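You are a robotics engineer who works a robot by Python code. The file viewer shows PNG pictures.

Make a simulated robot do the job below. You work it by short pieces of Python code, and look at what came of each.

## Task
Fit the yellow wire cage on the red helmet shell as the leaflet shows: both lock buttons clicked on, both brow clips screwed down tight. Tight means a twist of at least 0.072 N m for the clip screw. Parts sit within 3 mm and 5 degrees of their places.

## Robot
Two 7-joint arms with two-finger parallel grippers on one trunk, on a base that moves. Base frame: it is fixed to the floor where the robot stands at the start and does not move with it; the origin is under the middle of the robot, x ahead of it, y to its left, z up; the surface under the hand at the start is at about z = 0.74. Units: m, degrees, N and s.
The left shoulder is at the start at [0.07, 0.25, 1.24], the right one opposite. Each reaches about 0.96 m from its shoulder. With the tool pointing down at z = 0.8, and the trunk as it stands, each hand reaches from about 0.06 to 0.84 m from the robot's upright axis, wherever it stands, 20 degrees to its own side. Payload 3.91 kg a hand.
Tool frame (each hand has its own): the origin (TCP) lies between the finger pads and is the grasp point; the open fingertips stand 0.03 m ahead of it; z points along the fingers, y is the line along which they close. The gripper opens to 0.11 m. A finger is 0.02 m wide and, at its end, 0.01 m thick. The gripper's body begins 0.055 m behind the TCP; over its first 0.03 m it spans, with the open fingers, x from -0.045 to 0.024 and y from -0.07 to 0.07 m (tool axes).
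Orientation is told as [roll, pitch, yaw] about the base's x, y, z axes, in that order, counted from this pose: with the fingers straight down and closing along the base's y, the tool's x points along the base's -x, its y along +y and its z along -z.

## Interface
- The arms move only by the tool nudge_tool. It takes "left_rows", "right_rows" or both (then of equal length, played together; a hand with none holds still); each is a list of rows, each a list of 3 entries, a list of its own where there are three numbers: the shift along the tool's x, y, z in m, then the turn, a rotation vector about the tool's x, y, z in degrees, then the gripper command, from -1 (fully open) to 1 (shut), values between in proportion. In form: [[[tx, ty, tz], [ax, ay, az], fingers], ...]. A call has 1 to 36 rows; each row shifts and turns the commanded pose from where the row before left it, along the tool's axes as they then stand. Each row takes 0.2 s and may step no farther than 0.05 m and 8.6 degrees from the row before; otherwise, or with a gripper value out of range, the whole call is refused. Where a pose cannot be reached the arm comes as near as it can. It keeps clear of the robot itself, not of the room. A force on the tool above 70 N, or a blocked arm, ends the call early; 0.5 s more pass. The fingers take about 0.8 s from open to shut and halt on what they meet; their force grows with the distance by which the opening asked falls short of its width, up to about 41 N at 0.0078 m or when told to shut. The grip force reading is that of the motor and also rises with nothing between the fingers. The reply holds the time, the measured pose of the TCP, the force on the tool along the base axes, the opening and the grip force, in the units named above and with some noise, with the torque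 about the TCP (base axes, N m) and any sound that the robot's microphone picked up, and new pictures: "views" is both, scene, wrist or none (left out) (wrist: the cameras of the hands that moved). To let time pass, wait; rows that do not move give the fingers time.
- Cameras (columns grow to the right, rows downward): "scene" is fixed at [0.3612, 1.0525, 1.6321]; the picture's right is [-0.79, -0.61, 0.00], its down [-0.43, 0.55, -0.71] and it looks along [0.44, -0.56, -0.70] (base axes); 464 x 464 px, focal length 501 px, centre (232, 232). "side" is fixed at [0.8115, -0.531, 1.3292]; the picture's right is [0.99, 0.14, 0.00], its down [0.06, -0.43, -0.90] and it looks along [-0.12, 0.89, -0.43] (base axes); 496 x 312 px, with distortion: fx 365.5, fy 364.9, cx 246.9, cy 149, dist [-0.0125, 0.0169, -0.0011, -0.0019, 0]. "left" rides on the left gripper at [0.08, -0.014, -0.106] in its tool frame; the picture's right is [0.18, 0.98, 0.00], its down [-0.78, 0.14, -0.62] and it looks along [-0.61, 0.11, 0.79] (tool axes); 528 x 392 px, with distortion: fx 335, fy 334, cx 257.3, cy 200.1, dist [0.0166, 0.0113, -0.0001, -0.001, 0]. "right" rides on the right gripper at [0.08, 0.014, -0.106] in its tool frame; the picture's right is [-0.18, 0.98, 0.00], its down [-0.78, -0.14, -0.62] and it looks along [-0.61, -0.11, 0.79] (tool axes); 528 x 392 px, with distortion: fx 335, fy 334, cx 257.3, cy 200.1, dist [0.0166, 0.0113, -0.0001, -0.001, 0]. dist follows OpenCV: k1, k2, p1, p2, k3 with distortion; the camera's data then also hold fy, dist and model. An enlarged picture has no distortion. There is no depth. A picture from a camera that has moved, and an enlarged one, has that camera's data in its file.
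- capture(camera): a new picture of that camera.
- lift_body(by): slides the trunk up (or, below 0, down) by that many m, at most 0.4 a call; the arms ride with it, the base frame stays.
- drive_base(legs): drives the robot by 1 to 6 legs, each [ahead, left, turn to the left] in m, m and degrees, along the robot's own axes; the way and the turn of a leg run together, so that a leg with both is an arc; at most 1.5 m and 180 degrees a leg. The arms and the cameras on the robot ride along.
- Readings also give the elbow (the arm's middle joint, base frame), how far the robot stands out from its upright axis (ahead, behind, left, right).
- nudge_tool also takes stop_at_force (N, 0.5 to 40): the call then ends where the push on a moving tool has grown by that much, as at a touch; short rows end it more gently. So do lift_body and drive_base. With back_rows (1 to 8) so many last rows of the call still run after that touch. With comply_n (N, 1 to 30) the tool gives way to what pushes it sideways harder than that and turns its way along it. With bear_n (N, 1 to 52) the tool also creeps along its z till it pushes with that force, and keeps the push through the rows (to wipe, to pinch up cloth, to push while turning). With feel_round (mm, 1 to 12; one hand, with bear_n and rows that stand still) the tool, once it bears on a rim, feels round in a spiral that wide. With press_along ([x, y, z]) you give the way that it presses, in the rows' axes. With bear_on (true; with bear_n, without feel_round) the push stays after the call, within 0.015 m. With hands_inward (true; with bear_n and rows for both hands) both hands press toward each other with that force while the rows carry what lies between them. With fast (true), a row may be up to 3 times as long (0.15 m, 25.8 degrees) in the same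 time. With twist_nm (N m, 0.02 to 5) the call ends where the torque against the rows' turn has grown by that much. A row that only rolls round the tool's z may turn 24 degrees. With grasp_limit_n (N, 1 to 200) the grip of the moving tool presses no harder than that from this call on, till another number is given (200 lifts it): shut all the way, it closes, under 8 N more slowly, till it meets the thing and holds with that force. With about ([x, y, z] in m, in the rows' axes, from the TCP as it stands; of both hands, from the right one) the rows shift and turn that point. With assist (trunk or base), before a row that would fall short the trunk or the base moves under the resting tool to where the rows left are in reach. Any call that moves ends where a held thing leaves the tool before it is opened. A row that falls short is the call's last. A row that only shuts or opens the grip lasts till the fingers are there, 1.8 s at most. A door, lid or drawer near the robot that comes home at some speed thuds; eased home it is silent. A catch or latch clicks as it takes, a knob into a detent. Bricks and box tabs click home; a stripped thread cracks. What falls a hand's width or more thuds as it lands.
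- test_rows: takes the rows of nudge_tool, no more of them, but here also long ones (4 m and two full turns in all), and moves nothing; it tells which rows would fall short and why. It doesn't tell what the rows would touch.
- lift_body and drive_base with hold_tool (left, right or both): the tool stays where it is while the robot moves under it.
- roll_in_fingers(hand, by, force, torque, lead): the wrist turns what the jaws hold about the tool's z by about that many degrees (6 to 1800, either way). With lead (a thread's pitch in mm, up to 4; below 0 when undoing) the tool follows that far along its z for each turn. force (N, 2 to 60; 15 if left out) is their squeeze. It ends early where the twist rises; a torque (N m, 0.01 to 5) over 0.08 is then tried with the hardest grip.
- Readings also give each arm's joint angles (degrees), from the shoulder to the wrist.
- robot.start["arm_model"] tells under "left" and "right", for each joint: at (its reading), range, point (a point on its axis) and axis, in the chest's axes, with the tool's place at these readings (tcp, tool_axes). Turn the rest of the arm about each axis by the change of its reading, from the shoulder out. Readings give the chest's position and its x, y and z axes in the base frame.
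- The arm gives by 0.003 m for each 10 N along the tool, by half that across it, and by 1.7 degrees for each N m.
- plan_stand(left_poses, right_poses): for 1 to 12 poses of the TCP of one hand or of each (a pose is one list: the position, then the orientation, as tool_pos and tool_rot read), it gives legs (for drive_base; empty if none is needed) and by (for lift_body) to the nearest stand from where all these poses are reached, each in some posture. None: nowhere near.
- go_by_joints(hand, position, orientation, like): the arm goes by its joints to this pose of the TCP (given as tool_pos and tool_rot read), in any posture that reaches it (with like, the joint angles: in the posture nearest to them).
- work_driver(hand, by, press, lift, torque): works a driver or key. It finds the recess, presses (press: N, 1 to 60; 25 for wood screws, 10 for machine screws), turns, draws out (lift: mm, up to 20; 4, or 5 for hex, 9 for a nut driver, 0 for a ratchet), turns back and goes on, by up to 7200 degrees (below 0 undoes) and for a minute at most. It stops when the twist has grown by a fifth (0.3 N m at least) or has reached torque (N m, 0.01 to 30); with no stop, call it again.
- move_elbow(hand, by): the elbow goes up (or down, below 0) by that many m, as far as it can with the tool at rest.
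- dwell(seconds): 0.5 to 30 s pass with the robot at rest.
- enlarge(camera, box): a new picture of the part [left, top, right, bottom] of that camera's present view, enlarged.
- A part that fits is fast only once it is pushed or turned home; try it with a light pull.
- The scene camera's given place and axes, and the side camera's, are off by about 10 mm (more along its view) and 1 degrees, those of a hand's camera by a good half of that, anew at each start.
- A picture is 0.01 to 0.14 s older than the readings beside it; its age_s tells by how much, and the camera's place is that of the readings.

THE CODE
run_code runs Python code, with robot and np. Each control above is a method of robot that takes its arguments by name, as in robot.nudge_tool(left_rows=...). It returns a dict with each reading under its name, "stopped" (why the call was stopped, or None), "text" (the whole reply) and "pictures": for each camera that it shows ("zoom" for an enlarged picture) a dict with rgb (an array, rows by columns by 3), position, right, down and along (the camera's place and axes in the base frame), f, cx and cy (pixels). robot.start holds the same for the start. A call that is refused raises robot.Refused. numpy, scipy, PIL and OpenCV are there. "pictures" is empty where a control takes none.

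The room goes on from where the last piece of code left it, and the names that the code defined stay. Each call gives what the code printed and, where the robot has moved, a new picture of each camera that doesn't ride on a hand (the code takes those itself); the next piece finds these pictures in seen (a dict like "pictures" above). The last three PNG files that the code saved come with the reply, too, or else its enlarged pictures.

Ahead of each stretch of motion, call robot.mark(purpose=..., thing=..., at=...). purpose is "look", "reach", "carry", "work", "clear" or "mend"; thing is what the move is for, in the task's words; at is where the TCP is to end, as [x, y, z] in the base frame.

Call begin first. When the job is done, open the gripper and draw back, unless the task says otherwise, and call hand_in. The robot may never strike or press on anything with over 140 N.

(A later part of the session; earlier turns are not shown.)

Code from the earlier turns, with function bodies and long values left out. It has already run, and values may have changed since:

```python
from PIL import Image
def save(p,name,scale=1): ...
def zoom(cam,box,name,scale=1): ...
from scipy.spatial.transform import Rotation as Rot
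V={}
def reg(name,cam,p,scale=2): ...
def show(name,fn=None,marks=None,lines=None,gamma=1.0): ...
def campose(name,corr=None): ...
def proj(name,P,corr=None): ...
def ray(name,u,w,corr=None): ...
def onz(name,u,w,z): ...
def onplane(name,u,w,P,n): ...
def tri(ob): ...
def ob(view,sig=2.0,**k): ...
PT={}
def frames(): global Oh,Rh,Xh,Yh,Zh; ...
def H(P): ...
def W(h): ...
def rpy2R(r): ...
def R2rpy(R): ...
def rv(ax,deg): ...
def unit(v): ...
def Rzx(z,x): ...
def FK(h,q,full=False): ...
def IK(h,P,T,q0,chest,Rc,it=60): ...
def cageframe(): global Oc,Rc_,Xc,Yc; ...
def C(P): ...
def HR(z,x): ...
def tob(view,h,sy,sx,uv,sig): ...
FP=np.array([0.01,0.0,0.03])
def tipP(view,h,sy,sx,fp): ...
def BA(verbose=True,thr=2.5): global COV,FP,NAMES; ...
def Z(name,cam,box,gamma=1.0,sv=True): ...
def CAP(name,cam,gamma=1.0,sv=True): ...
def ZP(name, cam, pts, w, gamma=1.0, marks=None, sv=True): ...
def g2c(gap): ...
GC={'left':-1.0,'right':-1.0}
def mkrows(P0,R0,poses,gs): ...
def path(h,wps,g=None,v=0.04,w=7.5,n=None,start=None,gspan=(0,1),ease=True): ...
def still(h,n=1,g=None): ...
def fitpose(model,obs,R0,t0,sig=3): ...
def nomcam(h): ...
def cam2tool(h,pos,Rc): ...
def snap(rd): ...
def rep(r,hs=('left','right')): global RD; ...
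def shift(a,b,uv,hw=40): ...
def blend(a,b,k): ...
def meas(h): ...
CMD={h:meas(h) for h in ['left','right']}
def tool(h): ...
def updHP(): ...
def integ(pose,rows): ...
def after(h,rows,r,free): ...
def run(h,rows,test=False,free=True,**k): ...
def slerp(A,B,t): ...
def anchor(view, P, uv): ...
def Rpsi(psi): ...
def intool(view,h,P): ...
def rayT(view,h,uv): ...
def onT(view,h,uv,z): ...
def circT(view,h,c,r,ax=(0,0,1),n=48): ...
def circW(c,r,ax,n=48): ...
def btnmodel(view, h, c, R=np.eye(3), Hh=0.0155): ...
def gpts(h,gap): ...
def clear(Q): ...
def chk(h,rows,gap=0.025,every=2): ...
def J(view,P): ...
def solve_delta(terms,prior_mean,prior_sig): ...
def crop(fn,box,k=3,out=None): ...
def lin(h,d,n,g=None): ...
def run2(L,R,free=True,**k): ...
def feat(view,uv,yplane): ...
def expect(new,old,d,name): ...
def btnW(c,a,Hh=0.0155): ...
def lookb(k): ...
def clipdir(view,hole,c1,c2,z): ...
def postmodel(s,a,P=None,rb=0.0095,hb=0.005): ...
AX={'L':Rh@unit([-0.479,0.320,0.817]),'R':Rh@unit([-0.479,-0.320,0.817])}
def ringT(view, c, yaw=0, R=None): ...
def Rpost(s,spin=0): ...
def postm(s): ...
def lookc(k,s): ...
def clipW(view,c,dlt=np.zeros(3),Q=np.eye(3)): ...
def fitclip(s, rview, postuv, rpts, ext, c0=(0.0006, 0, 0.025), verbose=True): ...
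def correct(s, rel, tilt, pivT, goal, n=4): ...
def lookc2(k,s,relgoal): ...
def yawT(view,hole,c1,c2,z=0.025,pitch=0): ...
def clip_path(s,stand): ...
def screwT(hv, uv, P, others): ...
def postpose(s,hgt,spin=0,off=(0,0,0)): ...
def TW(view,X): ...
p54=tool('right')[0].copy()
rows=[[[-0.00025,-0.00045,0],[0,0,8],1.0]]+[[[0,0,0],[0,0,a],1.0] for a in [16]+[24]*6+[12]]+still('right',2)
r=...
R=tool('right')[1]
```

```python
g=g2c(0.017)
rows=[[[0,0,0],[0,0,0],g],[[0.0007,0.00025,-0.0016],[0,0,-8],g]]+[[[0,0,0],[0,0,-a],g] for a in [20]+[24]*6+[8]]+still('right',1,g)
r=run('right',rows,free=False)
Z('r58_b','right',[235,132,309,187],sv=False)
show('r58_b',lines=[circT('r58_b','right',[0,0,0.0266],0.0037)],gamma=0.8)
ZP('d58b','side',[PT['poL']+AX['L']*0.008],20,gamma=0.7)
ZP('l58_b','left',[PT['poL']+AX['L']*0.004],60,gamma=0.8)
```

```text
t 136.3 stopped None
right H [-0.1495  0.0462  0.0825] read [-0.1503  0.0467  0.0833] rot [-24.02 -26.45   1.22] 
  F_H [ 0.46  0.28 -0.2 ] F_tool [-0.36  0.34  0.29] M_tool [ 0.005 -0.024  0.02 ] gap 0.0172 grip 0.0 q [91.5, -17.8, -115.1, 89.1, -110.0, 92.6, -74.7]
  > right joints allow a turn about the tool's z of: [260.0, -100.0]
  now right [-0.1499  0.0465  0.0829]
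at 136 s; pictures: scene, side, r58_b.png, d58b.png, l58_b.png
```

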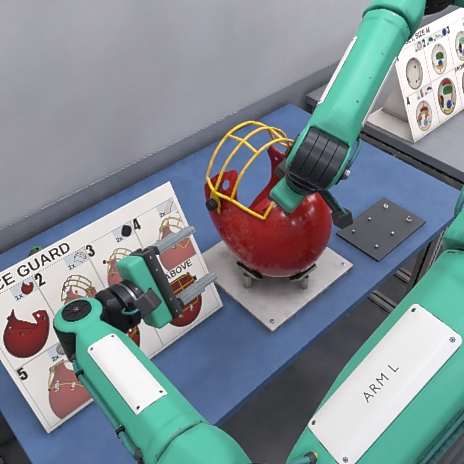

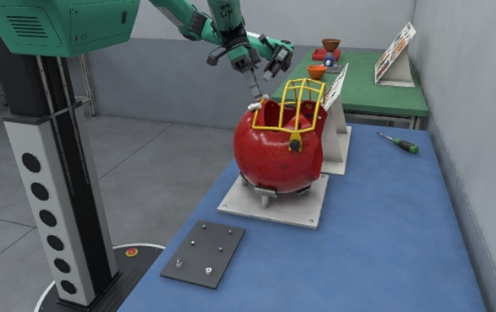

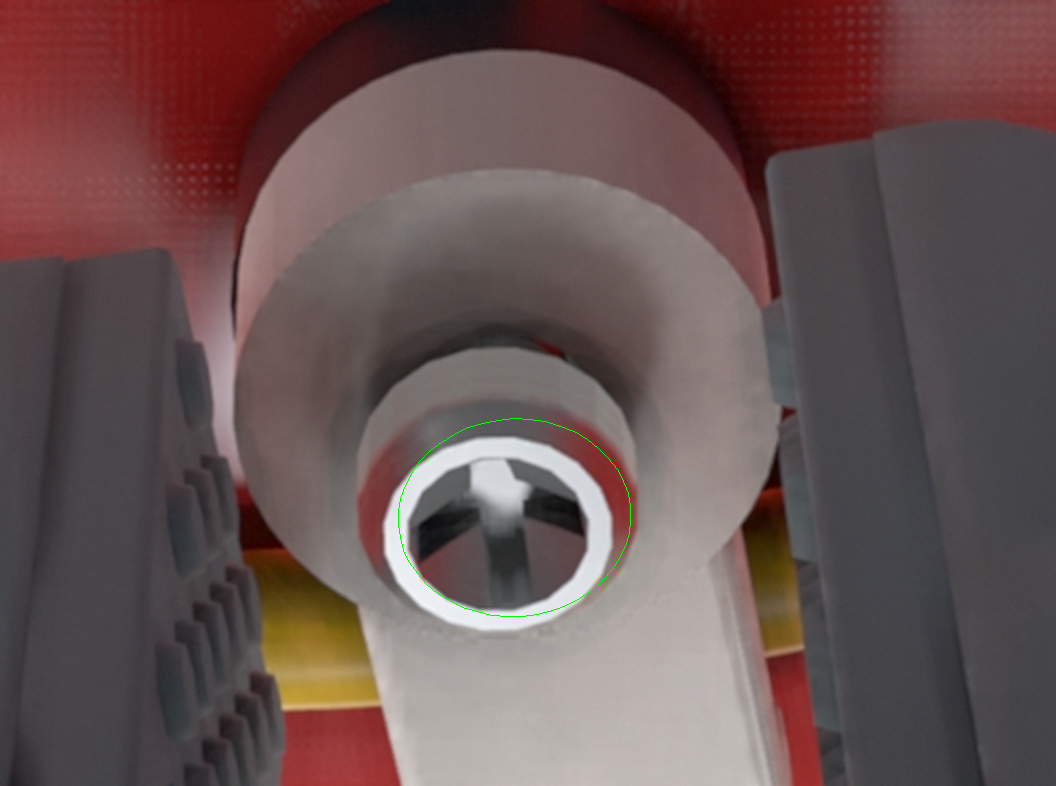

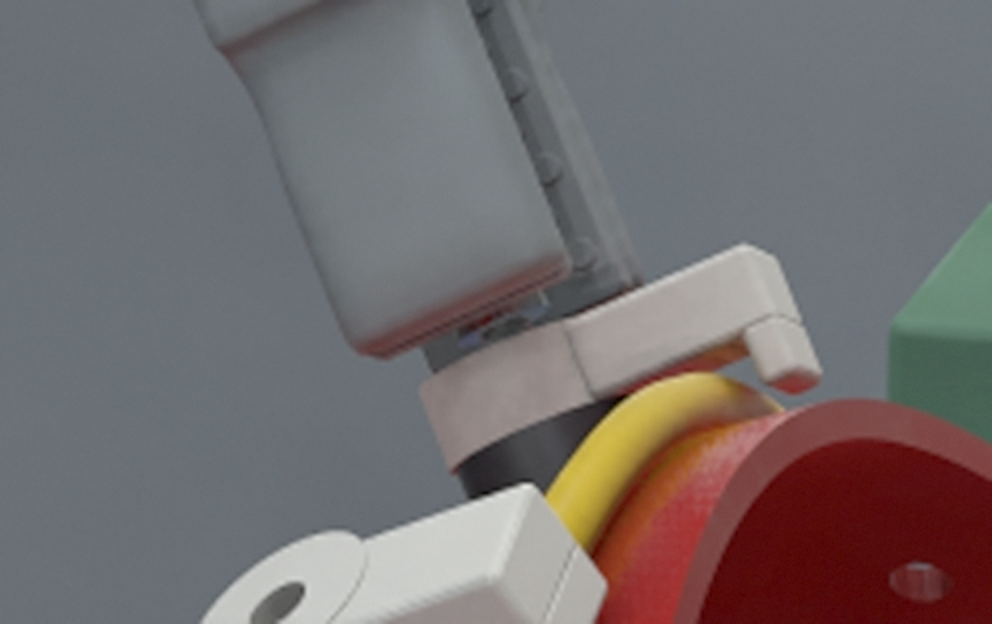

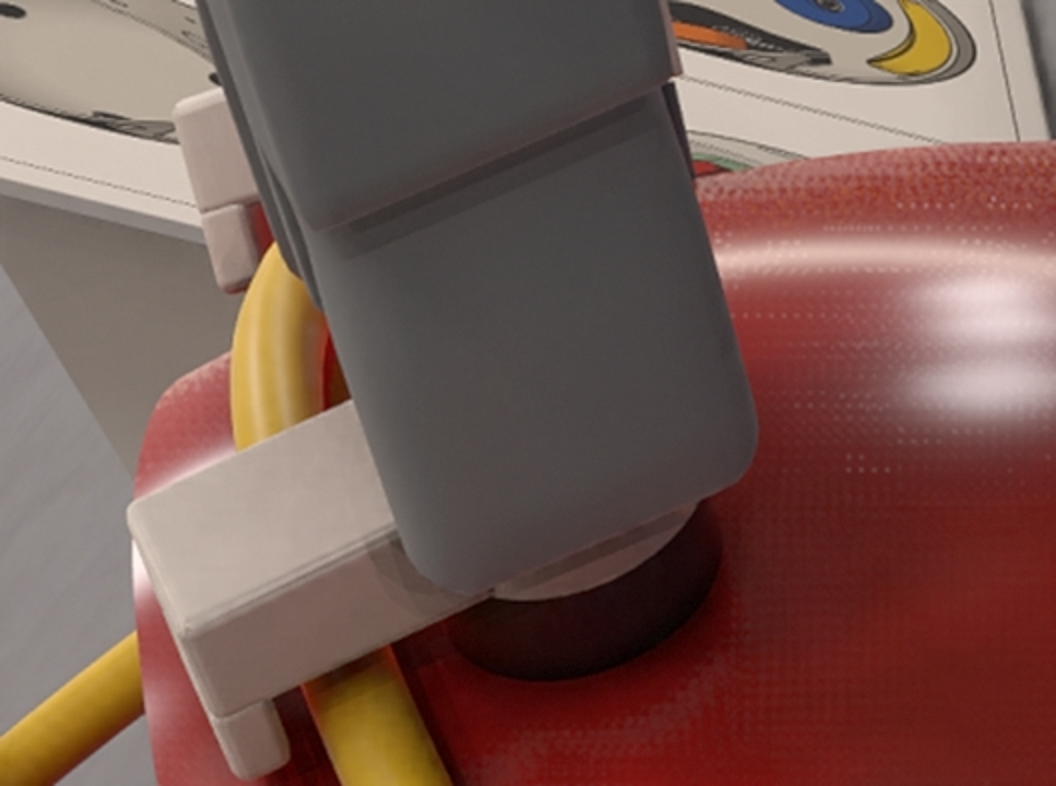

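```python
print((onT('r58_b','right',(498,533),0.0262)*1000).round(2))
r=run('right',[[[-0.0003,-0.0006,-0.0005],[0,0,0],GC['right']]],grasp_limit_n=200)
r=robot.roll_in_fingers(hand='right',by=720,force=12,torque=0.06,lead=0.8)
rep(r,('right',));CMD['right']=meas('right');GC['right']=g2c(r['right_finger_gap'])
print('spin',np.degrees(Rot.from_matrix(Rpost('L').T@CMD['right'][1]).as_rotvec()).round(1))
Z('r59_b','right',[215,110,325,192],gamma=0.8)
ZP('d59b','side',[PT['poL']+AX['L']*0.008],20,gamma=0.7)
ZP('l59_b','left',[PT['poL']+AX['L']*0.004],60,gamma=0.8)
```

```text
[-0.17 -0.56 26.2 ]
t 136.9 stopped None
right H [-0.1501  0.0446  0.084 ] read [-0.1499  0.0469  0.0854] rot [-24.04 -26.6    1.07] 
  F_H [ 0.05 -1.41 -0.2 ] F_tool [ 0.29 -1.24  0.64] M_tool [-0.009 -0.007 -0.065] gap 0.0172 grip 0.1 q [91.6, -17.7, -115.0, 89.3, -110.0, 92.6, -74.6]
  > right joints allow a turn about the tool's z of: [260.0, -100.0]
  meas-cmd mm (H) [-0.06 -0.39  1.05] deg [ 0.07 -0.17 -0.16]
  now right [-0.1499  0.046   0.084 ]
t 194.5 stopped None
right H [-0.1467  0.0424  0.0814] read [-0.1484  0.0434  0.0814] rot [-15.03  32.11 110.02] 
  F_H [0.14 0.94 0.  ] F_tool [-0.63 -0.67 -0.23] M_tool [ 0.017 -0.037  0.009] gap 0.016 grip 0.1 q [71.4, -11.4, -97.8, 89.6, -133.8, 111.0, 154.7]
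  > left_mean force: [0.0, -0.02, 0.07]
  > right_mean force: [0.38, -0.03, 0.02]
  > fingers rolled: 720.0
  > strokes: 9
spin [  -0.    -0.4 -118.9]
at 195 s; pictures: scene, side, r59_b.png, d59b.png, l59_b.png
```

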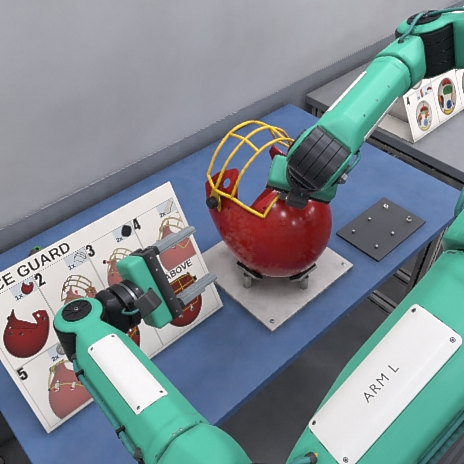

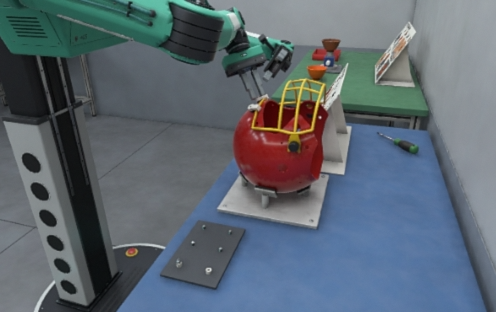

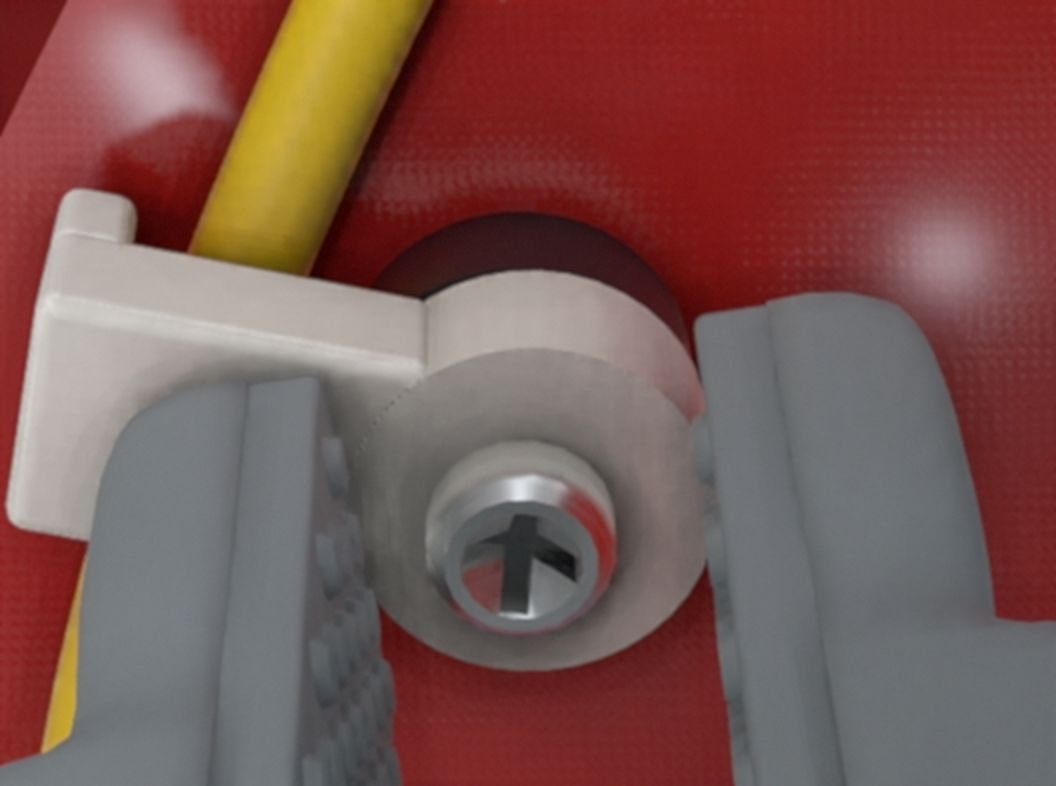

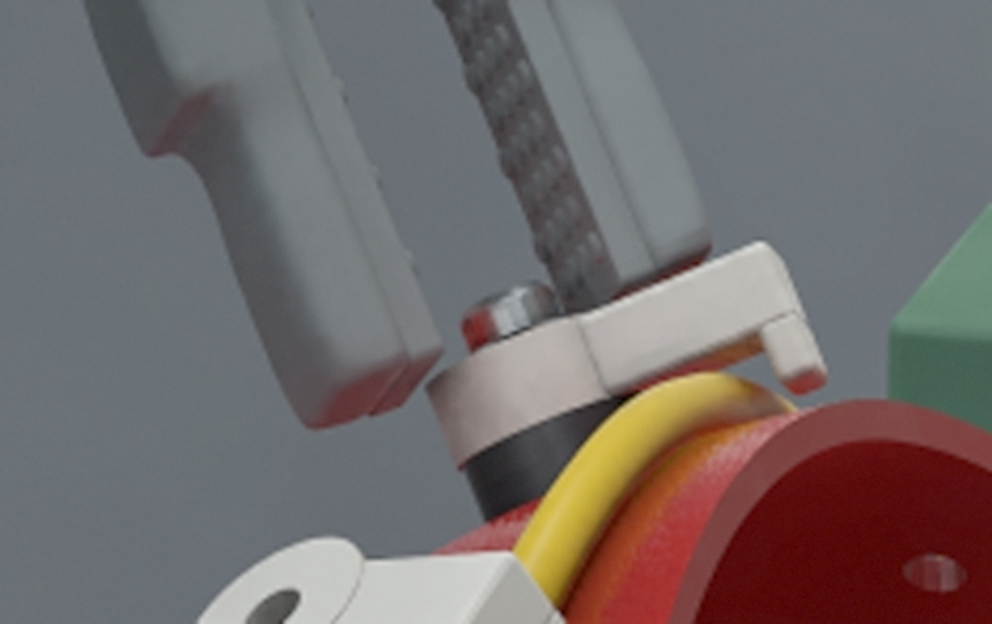

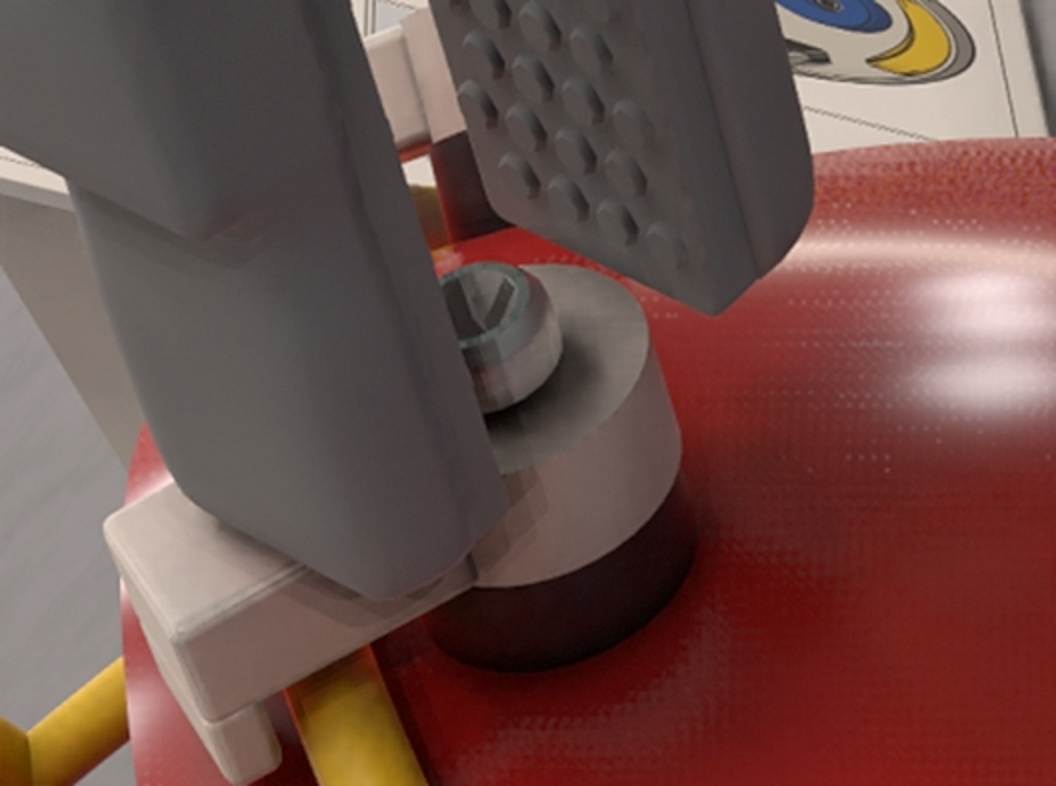

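```python
ZP('d59c','side',[PT['poL'],PT['poR']],50,gamma=0.8)
CAP('r59_f','right')
CAP('s59f','scene')
```

```text
at 195 s; pictures: d59c.png, r59_f.png, s59f.png
```

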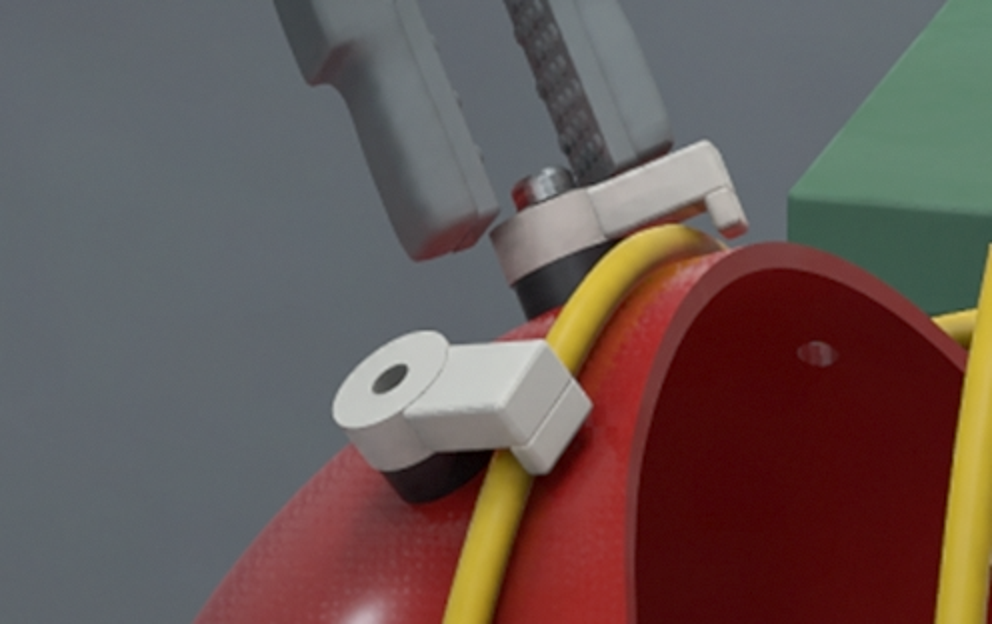

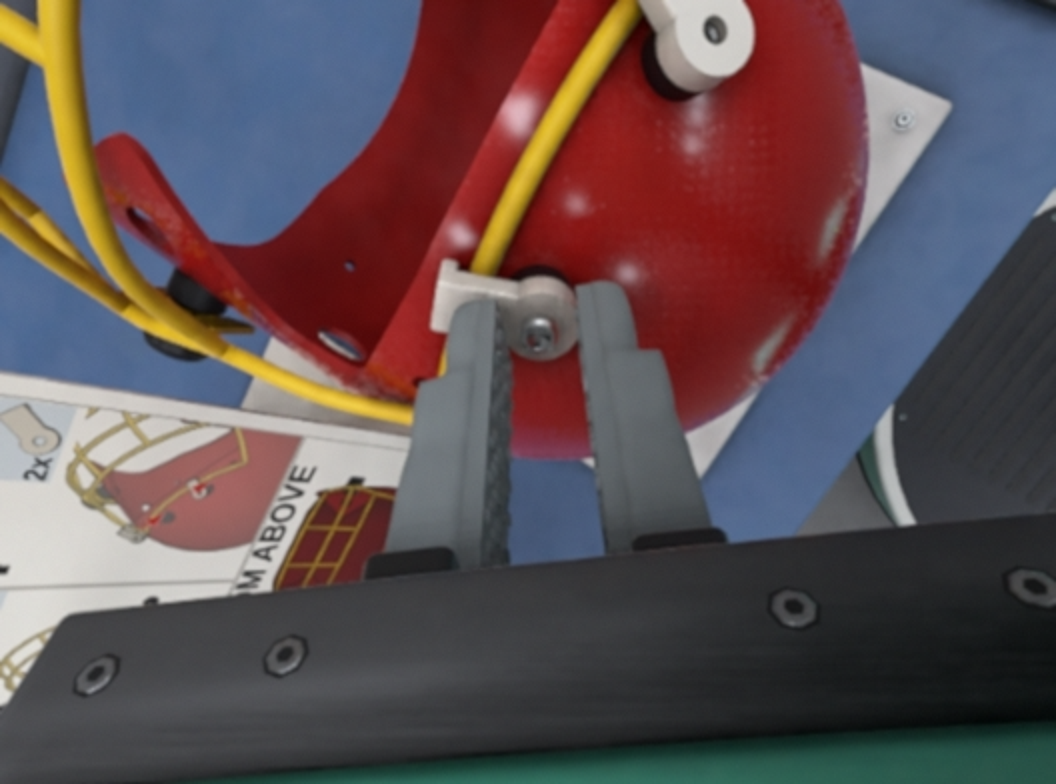

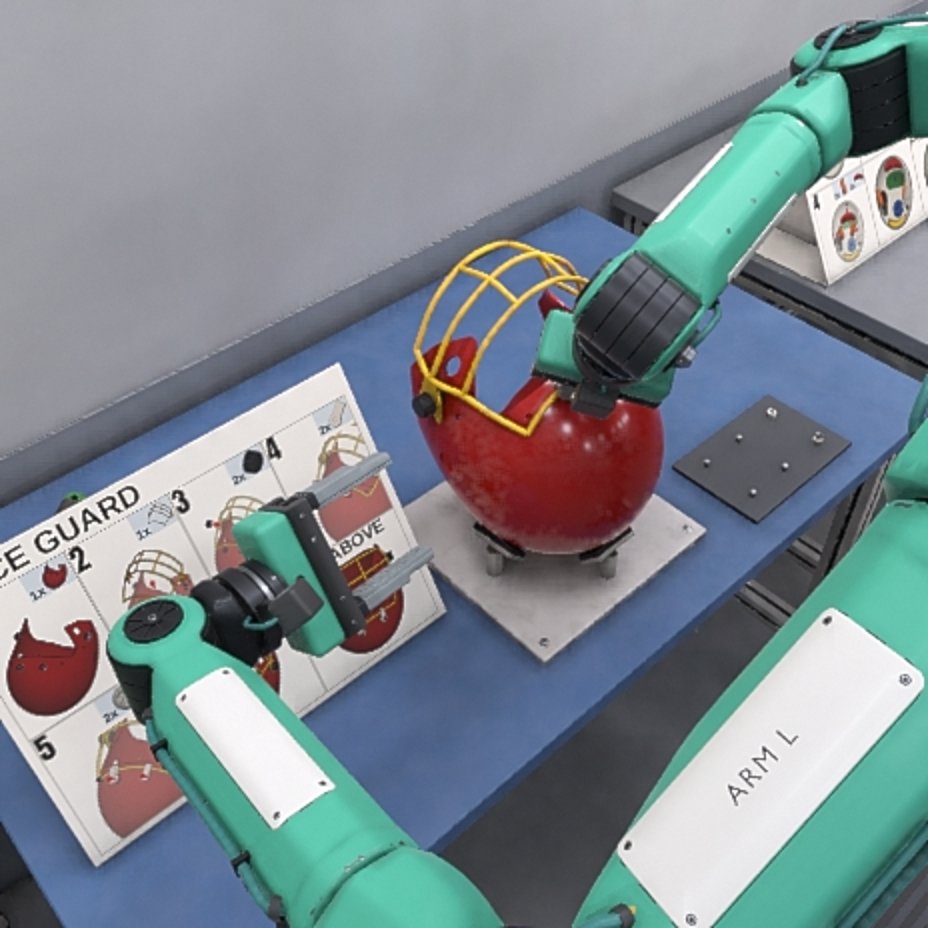

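```python
print([(k,int(v['f'])) for k,v in V.items() if v['cam'] in('scene','side')])
print({k:H(P).round(3).tolist() for k,P in PT.items()})
```

```text
[('sc_shell', 1549), ('sc_cage', 2445), ('sc_tray', 2323), ('sd_shell', 810), ('sd_cage', 1054), ('sd_tray', 1331), ('sd_drv', 1887), ('sc_posts', 3017), ('sd_posts', 1892), ('sc_plate', 1452), ('sd_leaf', 899), ('sc_leaf', 860), ('sc_btn', 4647), ('sd_btn', 3063), ('sc_stL', 5280), ('sc0', 500), ('sd0', 365), ('sc_fork', 8012), ('sc_grip', 2733), ('sd_grip', 1032), ('sc_floor', 1139), ('sd_f', 4535), ('sd_fl', 4535), ('_tmp', 365), ('sd2', 1484), ('sc2_cage', 2323), ('sd2_cage', 1161), ('sc2_all', 988), ('sd5_st', 2260), ('sc5_st', 3520), ('sc5_R', 2904), ('sd6_st', 1621), ('sc6_st', 1787), ('sd7_st', 1621), ('sc7_st', 1787), ('sd8_b', 2012), ('sd11_b', 1990), ('sd12_b', 2577), ('sc13', 3319), ('t1', 5280), ('t2', 3017), ('t3', 2323), ('t4', 1892), ('sc13_R', 3872), ('sd13_R', 3617), ('sc13b', 5809), ('sc14', 5809), ('sc15', 5809), ('sc16', 5809), ('sc17', 5809), ('sc18', 5809), ('sd19_c', 2572), ('sc19_c', 5280), ('sc20_c', 5280), ('sd22_c', 3240), ('sd26_c', 3240), ('sc34_c', 5280), ('sc35_c', 5809), ('sd35_c', 3141), ('sc36_c', 5809), ('sd38_c', 3235), ('sd39_c', 4361), ('sd41_c', 4361), ('s50', 3319), ('d50', 1985), ('s50f', 500), ('d50b', 5501), ('d50a', 5501), ('s50b', 8012), ('d51', 4017), ('s51', 2904), ('s51b', 7745), ('d52', 4017), ('s52b', 7745), ('d53', 4936), ('d53b', 5501), ('d54b', 5501), ('d55b', 5501), ('d56b', 5501), ('d57b', 5501), ('d58b', 5501), ('d59b', 5501), ('d59c', 3546), ('s59f', 500)]
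{'b1': [-0.192, -0.272, -0.197], 'b2': [-0.187, -0.223, -0.198], 'cL0': [-0.037, -0.382, -0.216], 'cL1': [-0.026, -0.316, -0.182], 'cL2': [-0.018, -0.279, -0.169], 'cL3': [0.007, -0.254, -0.15], 'cR0': [0.11, -0.45, -0.216], 'cR1': [0.154, -0.4, -0.182], 'cR2': [0.178, -0.369, -0.17], 'cR3': [0.181, -0.334, -0.15], 'clip1': [-0.131, -0.286, -0.2], 'clip2': [-0.131, -0.22, -0.2], 'fLb': [-0.016, -0.274, -0.219], 'hL': [-0.104, 0.071, 0.028], 'hR': [-0.104, -0.072, 0.028], 'pg1': [-0.201, -0.286, -0.203], 'pg2': [-0.201, -0.221, -0.203], 'poL': [-0.131, 0.034, 0.054], 'poR': [-0.131, -0.034, 0.054], 'ps1': [-0.184, -0.119, -0.205], 'ps2': [-0.184, 0.118, -0.205], 'scrA': [-0.201, -0.356, -0.196], 'scrB': [-0.131, -0.356, -0.196], 'stL': [0.0, 0.12, -0.0], 'stR': [0.0, -0.12, 0.0], 'vL1': [0.021, -0.368, -0.107], 'vL2': [0.036, -0.337, -0.088], 'vL3': [0.056, -0.295, -0.081], 'vR1': [0.084, -0.397, -0.107], 'vR2': [0.099, -0.365, -0.088], 'vR3': [0.117, -0.323, -0.082], 'drvH': [0.334, 0.392, -0.189], 'lfBL': [-0.079, 0.585, -0.216], 'lfBR': [-0.078, 0.164, -0.216], 'lfTR': [0.072, 0.164, 0.044], 'boL': [-0.129, 0.032, 0.049], 'boR': [-0.129, -0.033, 0.05], 'eL': [-0.033, 0.1, -0.004], 'eR': [-0.033, -0.1, -0.003], 'ps3': [0.053, -0.118, -0.205], 'ps4': [0.052, 0.118, -0.205], 'ncL0': [0.008, -0.452, -0.216], 'ncL1': [0.019, -0.387, -0.183], 'ncL2': [0.027, -0.348, -0.169], 'ncL3': [0.053, -0.323, -0.149], 'nvL1': [0.067, -0.439, -0.107], 'nvL2': [0.081, -0.407, -0.087], 'nvL3': [0.101, -0.365, -0.081], 'nvR2': [0.143, -0.436, -0.088], 'nvR3': [0.163, -0.394, -0.082]}
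at 195 s; pictures: none, as the robot has not moved
```

```python
import cv2
def Kof(v): return np.array([[v['f'],0,v['cx']],[0,v['fy'],v['cy']],[0,0,1.]])
def rewarp(old):
    v=V[old];cam=v['cam'];Hh,Ww=v['rgb'].shape[:2]
    o,d=ray(old,Ww*v['s']/2,Hh*v['s']/2);f0=501 if cam=='scene' else 365.5
    ZP('_n',cam,[o+d*1.0],min(Ww*f0/v['f']*1.1,Ww-1),sv=False);n=V['_n']
    # which way R is stored: test by projecting
    P=o+d;uo=proj(old,P)/v['s']
    g=np.array([[x,y] for x in(0,Ww/2,Ww) for y in(0,Hh/2,Hh)],float)
    q=np.array([proj('_n',(lambda o,d:o+d)(*ray(old,(x+.5)*v['s'],(y+.5)*v['s'])))/n['s']-.5 for x,y in g])
    Hm,_=cv2.findHomography(g,q);return cv2.warpPerspective(n['rgb'],Hm,(Ww,Hh),flags=cv2.INTER_CUBIC|cv2.WARP_INVERSE_MAP)
def pair(old,fn):
    a=V[old]['rgb'];b=rewarp(old);V[old]['now']=b
    Image.fromarray(np.hstack([a,b])).resize((a.shape[1]*3,int(a.shape[0]*1.5)),Image.BICUBIC).save(fn)
pair('sd13_R','p1.png');pair('s51','p2.png');pair('sc13','p3.png')
```

```text
at 195 s; pictures: p1.png, p2.png, p3.png
```

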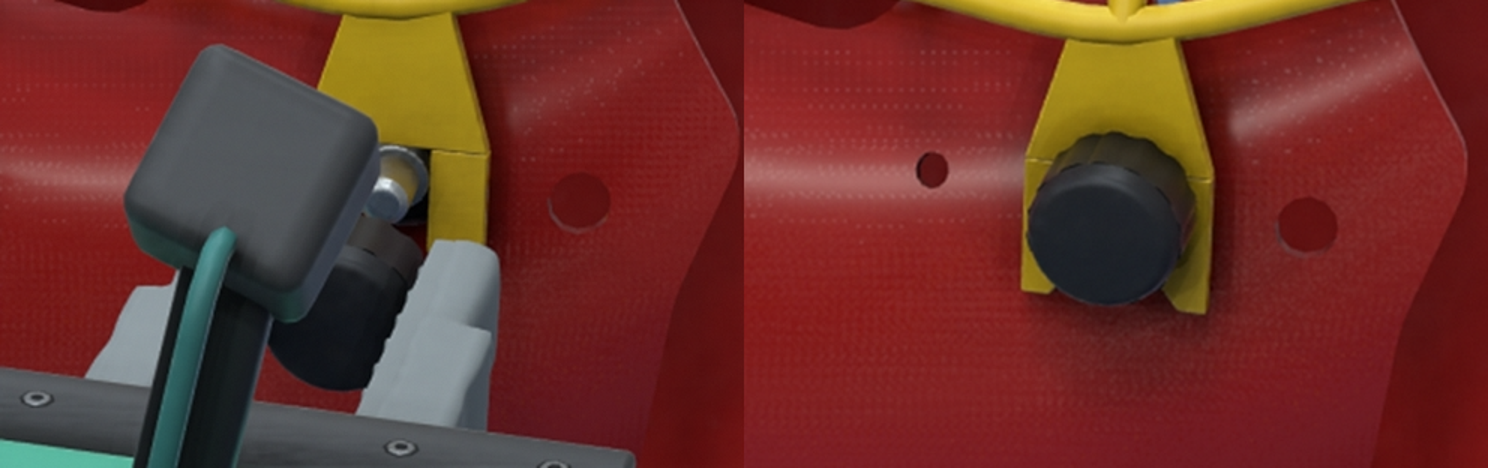

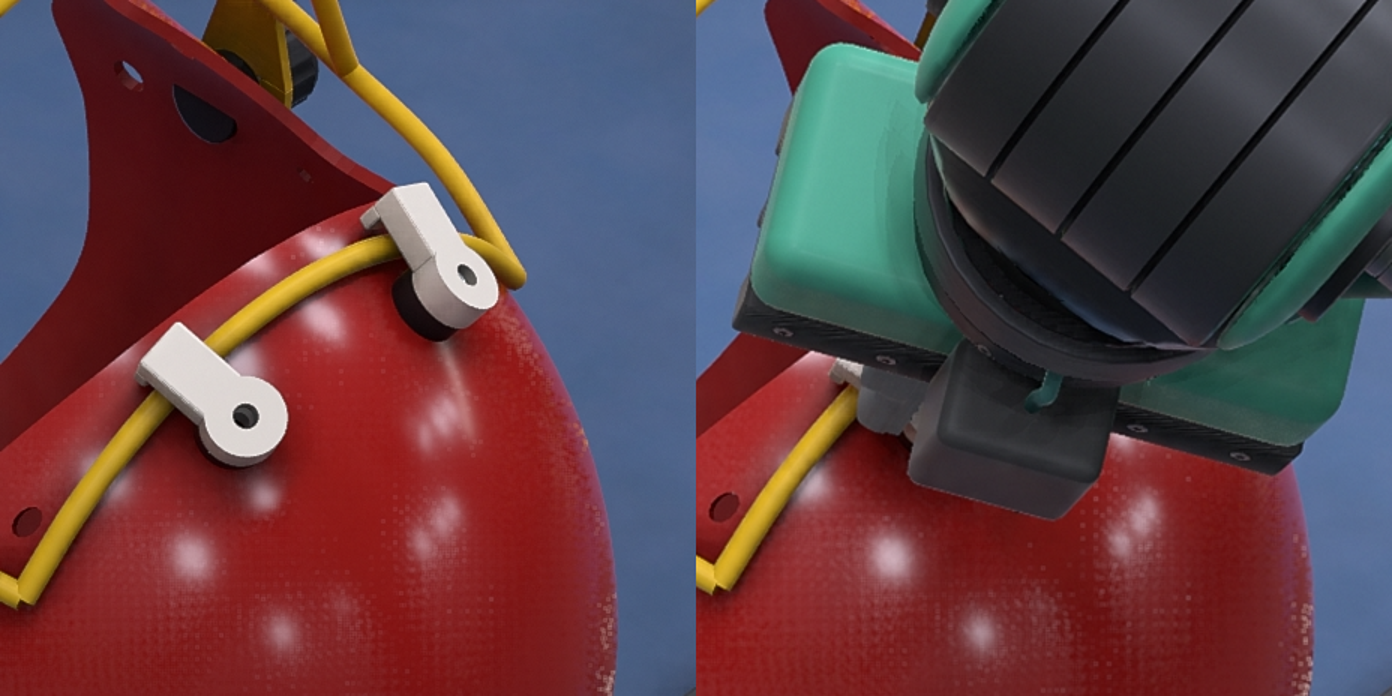

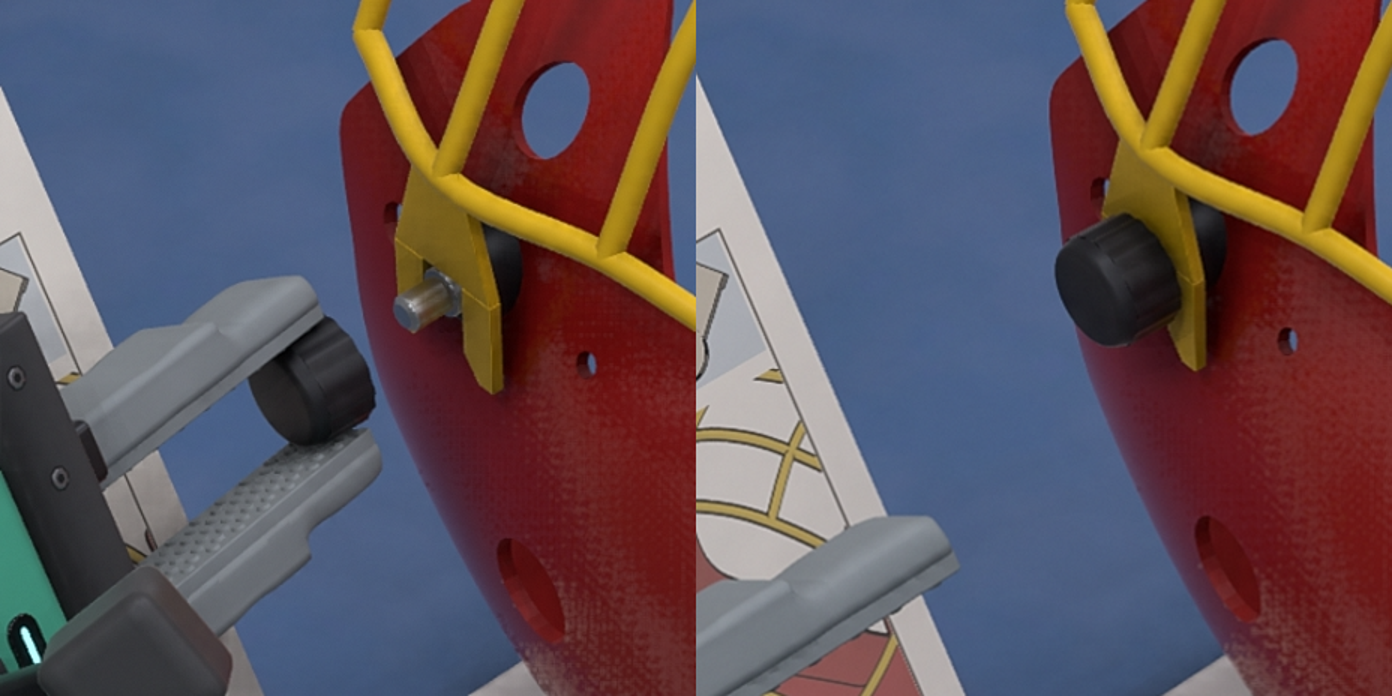

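```python
def onHy(view,uv,y):
    o,d=ray(view,*uv);return o+d*((y-H(o)[1])/(Rh.T@d)[1])
k=2/1.5
FE=[('sc13',(553,110),(566,87),0.095),('sc13',(587,365),(592,341),0.105),('sc13',(531,590),(532,568),0.10),('sc13',(447,172),(457,147),0.118),
    ('sd13_R',(580,202),(563,226),-0.1),('sd13_R',(490,153),(469,177),-0.118),('s51',(27,522),(28,507),0.071),('s51',(22,603),(21,589),0.085)]
FE=[(v,onHy(v,np.array(a)*k,y),(np.array(b)-a)*k) for v,a,b,y in FE]
FE+=[('d58b',PT['hL'],np.array([15,-8.])),('d58b',PT['poL'],np.array([9,-4.]))]
c0=W([-0.062,0,-0.05]);A=[];b=[]
for v,P,du in FE:
    r_=P-c0;S=np.array([[0,r_[2],-r_[1]],[-r_[2],0,r_[0]],[r_[1],-r_[0],0]]);A.append(J(v,P)@np.hstack([np.eye(3),S]));b.append(du)
A=np.vstack(A);b=np.concatenate(b);x=np.linalg.lstsq(A,b,rcond=None)[0]
print('res',(A@x-b).round(1));print('t mm',(Rh.T@x[:3]*1000).round(2),'rot deg H',np.degrees(Rh.T@x[3:]).round(2),'about -AX_L',np.degrees(-AX['L']@x[3:]).round(2))
dR=Rot.from_rotvec(x[3:]).as_matrix();mv=lambda P:c0+x[:3]+dR@(P-c0)
for s in 'LR': print(s,(Rh.T@(mv(PT['po'+s])-PT['po'+s])*1000).round(2),'axis change',np.degrees(np.arccos((dR@AX[s])@AX[s])).round(2))
ZP('l59_c','left',[mv(PT['poL'])+AX['L']*0.004],24,gamma=0.8)
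Z('r59_c','right',[245,150,295,187],gamma=0.8)
```

```text
res [-4.4 -2.3 -1.1  1.4  1.   5.3 -2.3 -3.8 -1.3 -2.4 -0.1 -0.1  1.4 -1.   1.  -3.7  0.3  1.9 -2.4  2.2]
t mm [ 0.21 -2.16  0.23] rot deg H [ 1.05  0.18 -1.32] about -AX_L 1.52
L [ 1.32 -2.49  1.06] axis change 0.75
R [-0.25 -2.46 -0.18] axis change 0.43
at 195 s; pictures: l59_c.png, r59_c.png
```

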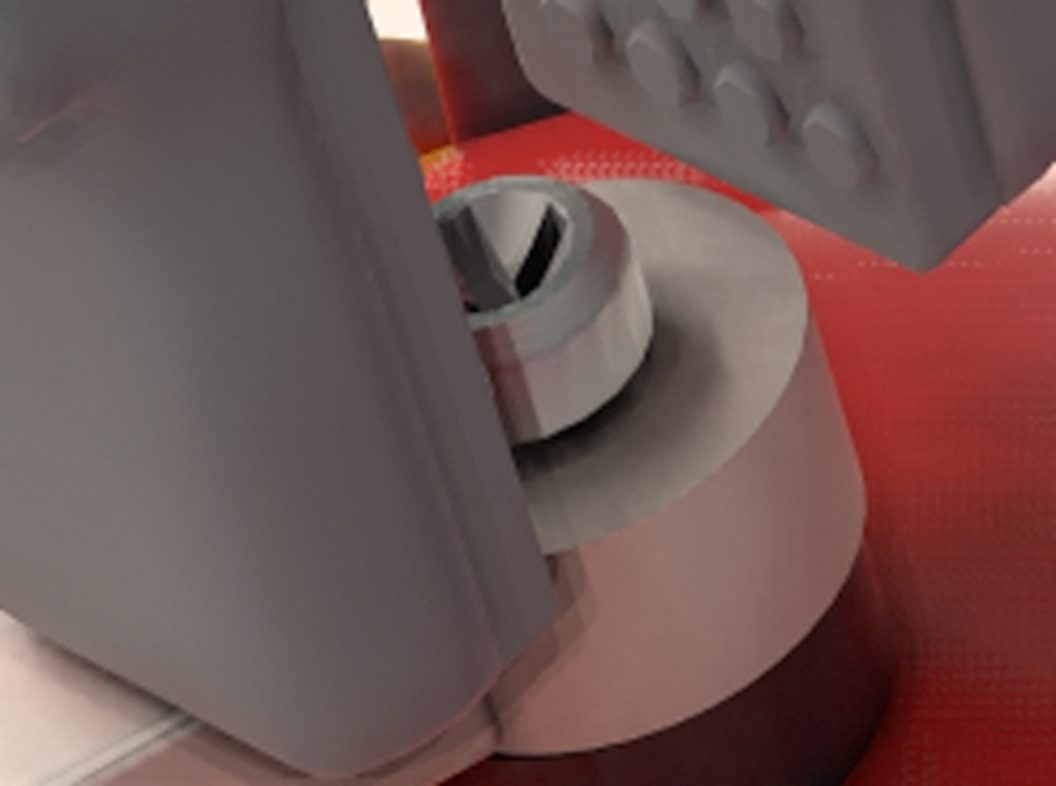

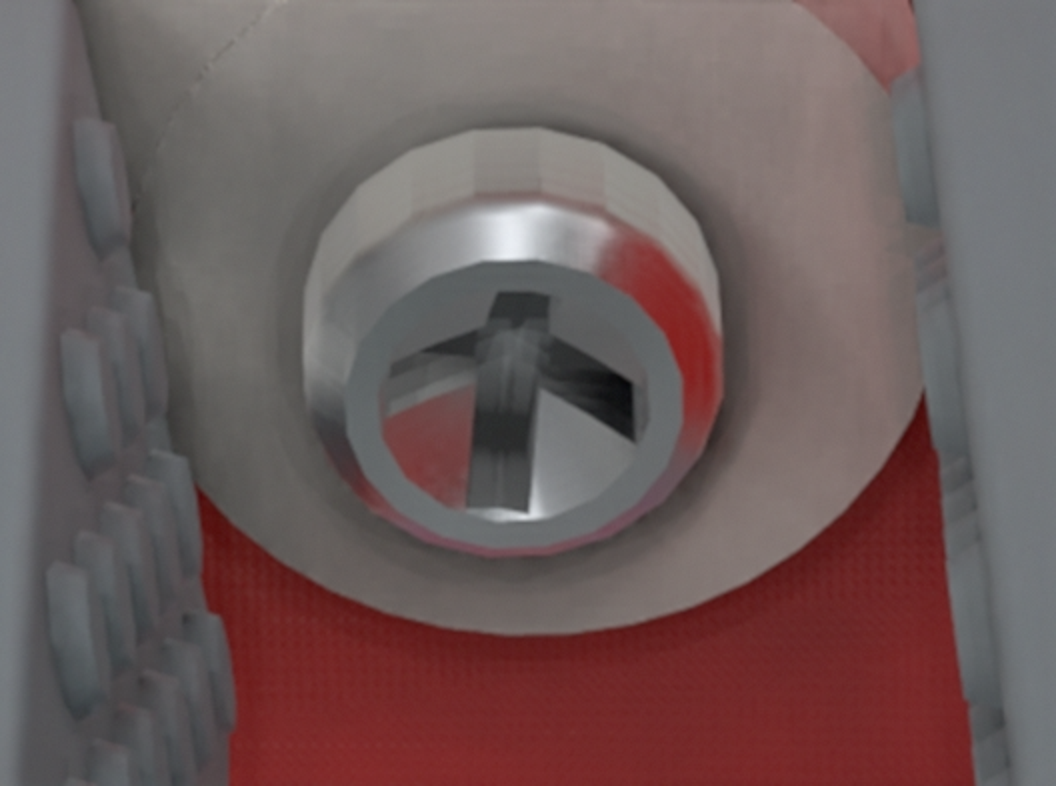

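```python
PT0={k:v.copy() for k,v in PT.items()};AX0={k:v.copy() for k,v in AX.items()}
for k_ in('poL','poR','boL','boR','hL','hR','stL','stR','eL','eR'): PT[k_]=mv(PT0[k_])
for s in 'LR': AX[s]=dR@AX0[s]
Xs=dR@Xh
def Rpost(s,spin=0): return Rzx(-AX[s],-Xs)@rv([0,0,1],spin)
def relrot(s,R): 
    M=Rpost(s).T@R;return np.degrees(np.arctan2(M[1,0],M[0,0])),np.degrees(M[:2,2]).round(2)
p,R,g=V['r59_b']['hands']['right'];print('tool spin, z lean',relrot('L',R),relrot('L',CMD['right'][1]))
sp=relrot('L',R)[0]
for z in(0.031,0.032,0.033):
    a,b_,c=[onT('r59_b','right',u,z) for u in((50,297),(425,367),(9,518))]
    e=a-b_;f=a-c;print(z,'edge yaw',(np.degrees(np.arctan2(e[1],e[0]))+sp+360)%360-180,'end edge',(np.degrees(np.arctan2(f[1],f[0]))+sp-90+360)%360-180,'len',np.linalg.norm(e)*1000,np.linalg.norm(f)*1000,'head',(onT('r59_b','right',(522,567),z-0.005)*1000).round(2),'ring',(onT('r59_b','right',(532,507),z)*1000).round(2))
Z('r59_d','right',[190,0,400,156],sv=False)
show('r59_d',marks={'R':PT['poR']+AX['R']*0.0032,'L':PT['poL']+AX['L']*0.0032},gamma=0.8)
show('d59c',marks={'R':PT['poR']+AX['R']*0.0032,'L':PT['poL']+AX['L']*0.0032,'hL':PT['hL']},gamma=0.8)
```

```text
tool spin, z lean (np.float64(-120.34046853133722), array([-0.82, -0.01])) (np.float64(-120.38611797994639), array([-0.8 , -0.06]))
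0.031 edge yaw -8.825235718500323 end edge -7.266513473214474 len 17.7662167856829 12.29823352075818 head [ 0.05 -0.78 26.  ] ring [ 0.21 -0.16 31.  ]
0.032 edge yaw -8.825235718500323 end edge -7.266513473214502 len 17.899382673786448 12.390414383383709 head [-0.58 -0.85 27.  ] ring [-0.4  -0.22 32.  ]
0.033 edge yaw -8.825235718500323 end edge -7.266513473214502 len 18.032548561890003 12.482595246009252 head [-1.21 -0.92 28.  ] ring [-1.01 -0.29 33.  ]
at 195 s; pictures: r59_d.png, d59c.png
```

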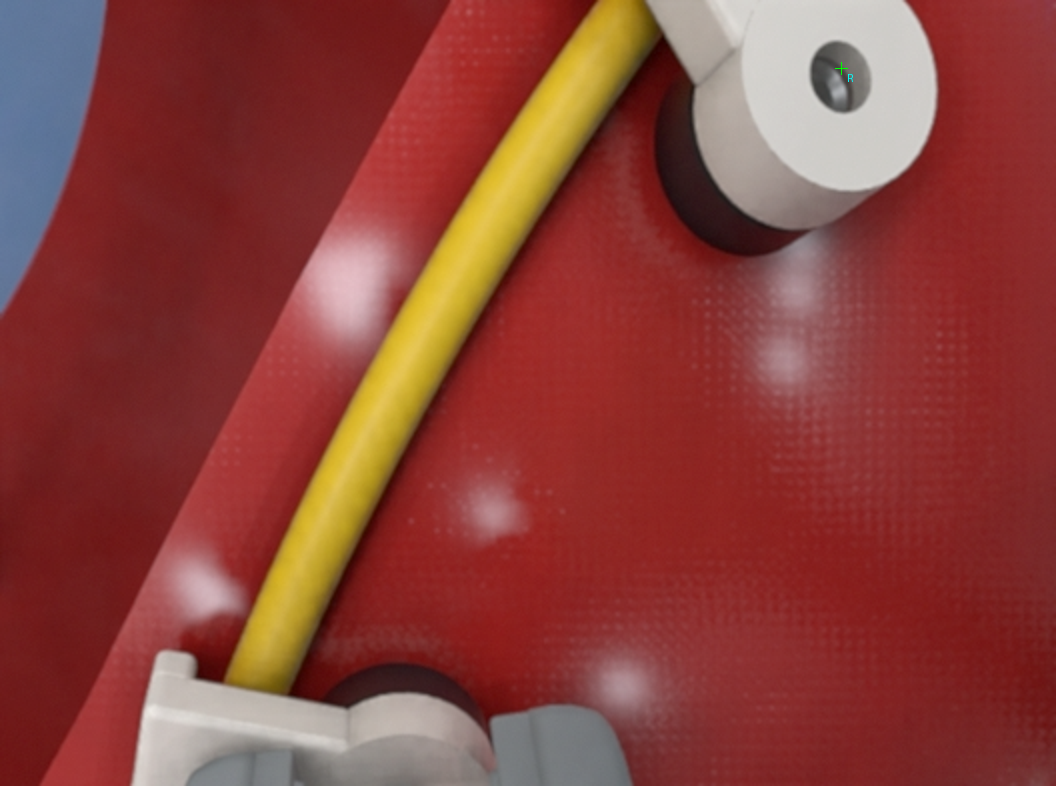

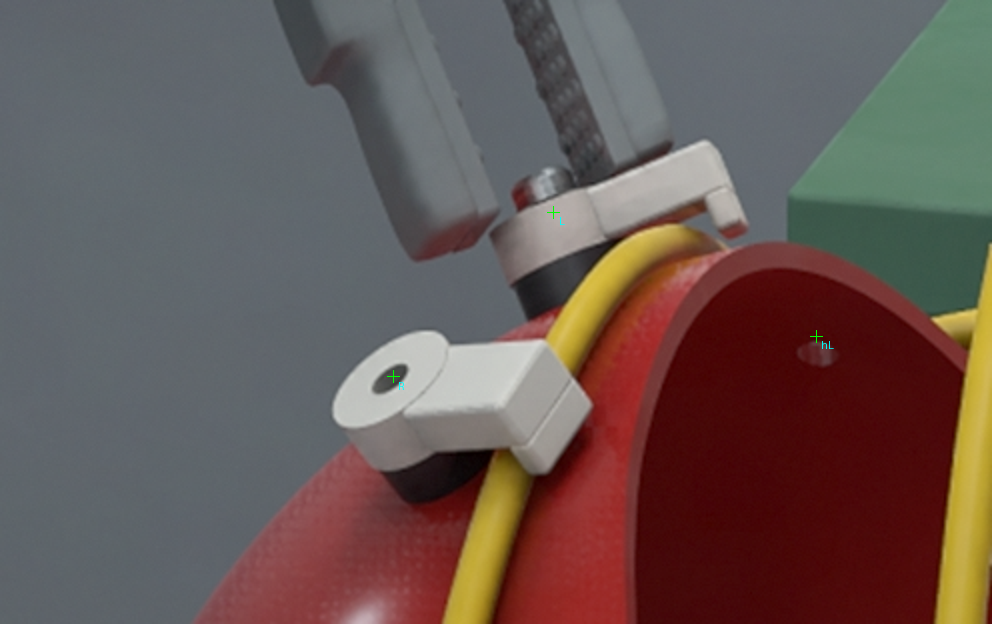

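```python
v='d59b';p,R,g=V[v]['hands']['right']
print({f'{sy}{sx}':proj(v,tipP(v,'right',sy,sx,FP)).round(0) for sy in(-1,1) for sx in(-1,1)});print((J(v,TW(v,[0,0,0.03]))@R/1000).round(2))
def roll(a,g,step=24,ease=True):
    n=int(np.ceil(abs(a)/step-1e-9))+(1 if ease and abs(a)>30 else 0);w=np.ones(n)
    if ease and abs(a)>30: w[0]=w[-1]=0.5
    return [[[0,0,0],[0,0,float(a*x/w.sum())],g] for x in w]
robot.mark(purpose='mend',thing='left brow clip',at=[float(x) for x in postpose('L',-0.001)[0]])
p,R=tool('right');g=g2c(0.024)
ctop=p+R@np.array([-0.0005,-0.0008,0.0318])     # post axis at the clip's top
sp=relrot('L',R)[0]+360
rows=path('right',[(ctop+AX['L']*0.033,Rpost('L',sp-7))],n=1,ease=False,g=g2c(0.020))
rows+=roll(-8.3-(sp-7),g)
rows+=[[[0,0,0.0025],[0,0,0],g],[[0,0,0.003],[0,0,0],g],[[0,0,0.0015],[0,0,0],g]]+still('right',1,g)
print(np.round([np.r_[r[0],r[1]] for r in rows],4))
```

```text
{'-1-1': array([582., 350.]), '-11': array([628., 295.]), '1-1': array([408., 413.]), '11': array([451., 359.])}
[[ 2.3  -9.97  4.13]
 [-2.81  3.61 10.15]]
[[ -0.0002  -0.0012  -0.0012  -0.6341  -0.4975  -6.9972]
 [  0.       0.       0.       0.       0.     -10.9506]
 [  0.       0.       0.       0.       0.     -21.9013]
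 [  0.       0.       0.       0.       0.     -21.9013]
 [  0.       0.       0.       0.       0.     -21.9013]
 [  0.       0.       0.       0.       0.     -21.9013]
 [  0.       0.       0.       0.       0.     -21.9013]
 [  0.       0.       0.       0.       0.     -21.9013]
 [  0.       0.       0.       0.       0.     -21.9013]
 [  0.       0.       0.       0.       0.     -21.9013]
 [  0.       0.       0.       0.       0.     -21.9013]
 [  0.       0.       0.       0.       0.     -21.9013]
 [  0.       0.       0.       0.       0.     -10.9506]
 [  0.       0.       0.0025   0.       0.       0.    ]
 [  0.       0.       0.003    0.       0.       0.    ]
 [  0.       0.       0.0015   0.       0.       0.    ]
 [  0.       0.       0.       0.       0.       0.    ]]
at 195 s; pictures: none, as the robot has not moved
```

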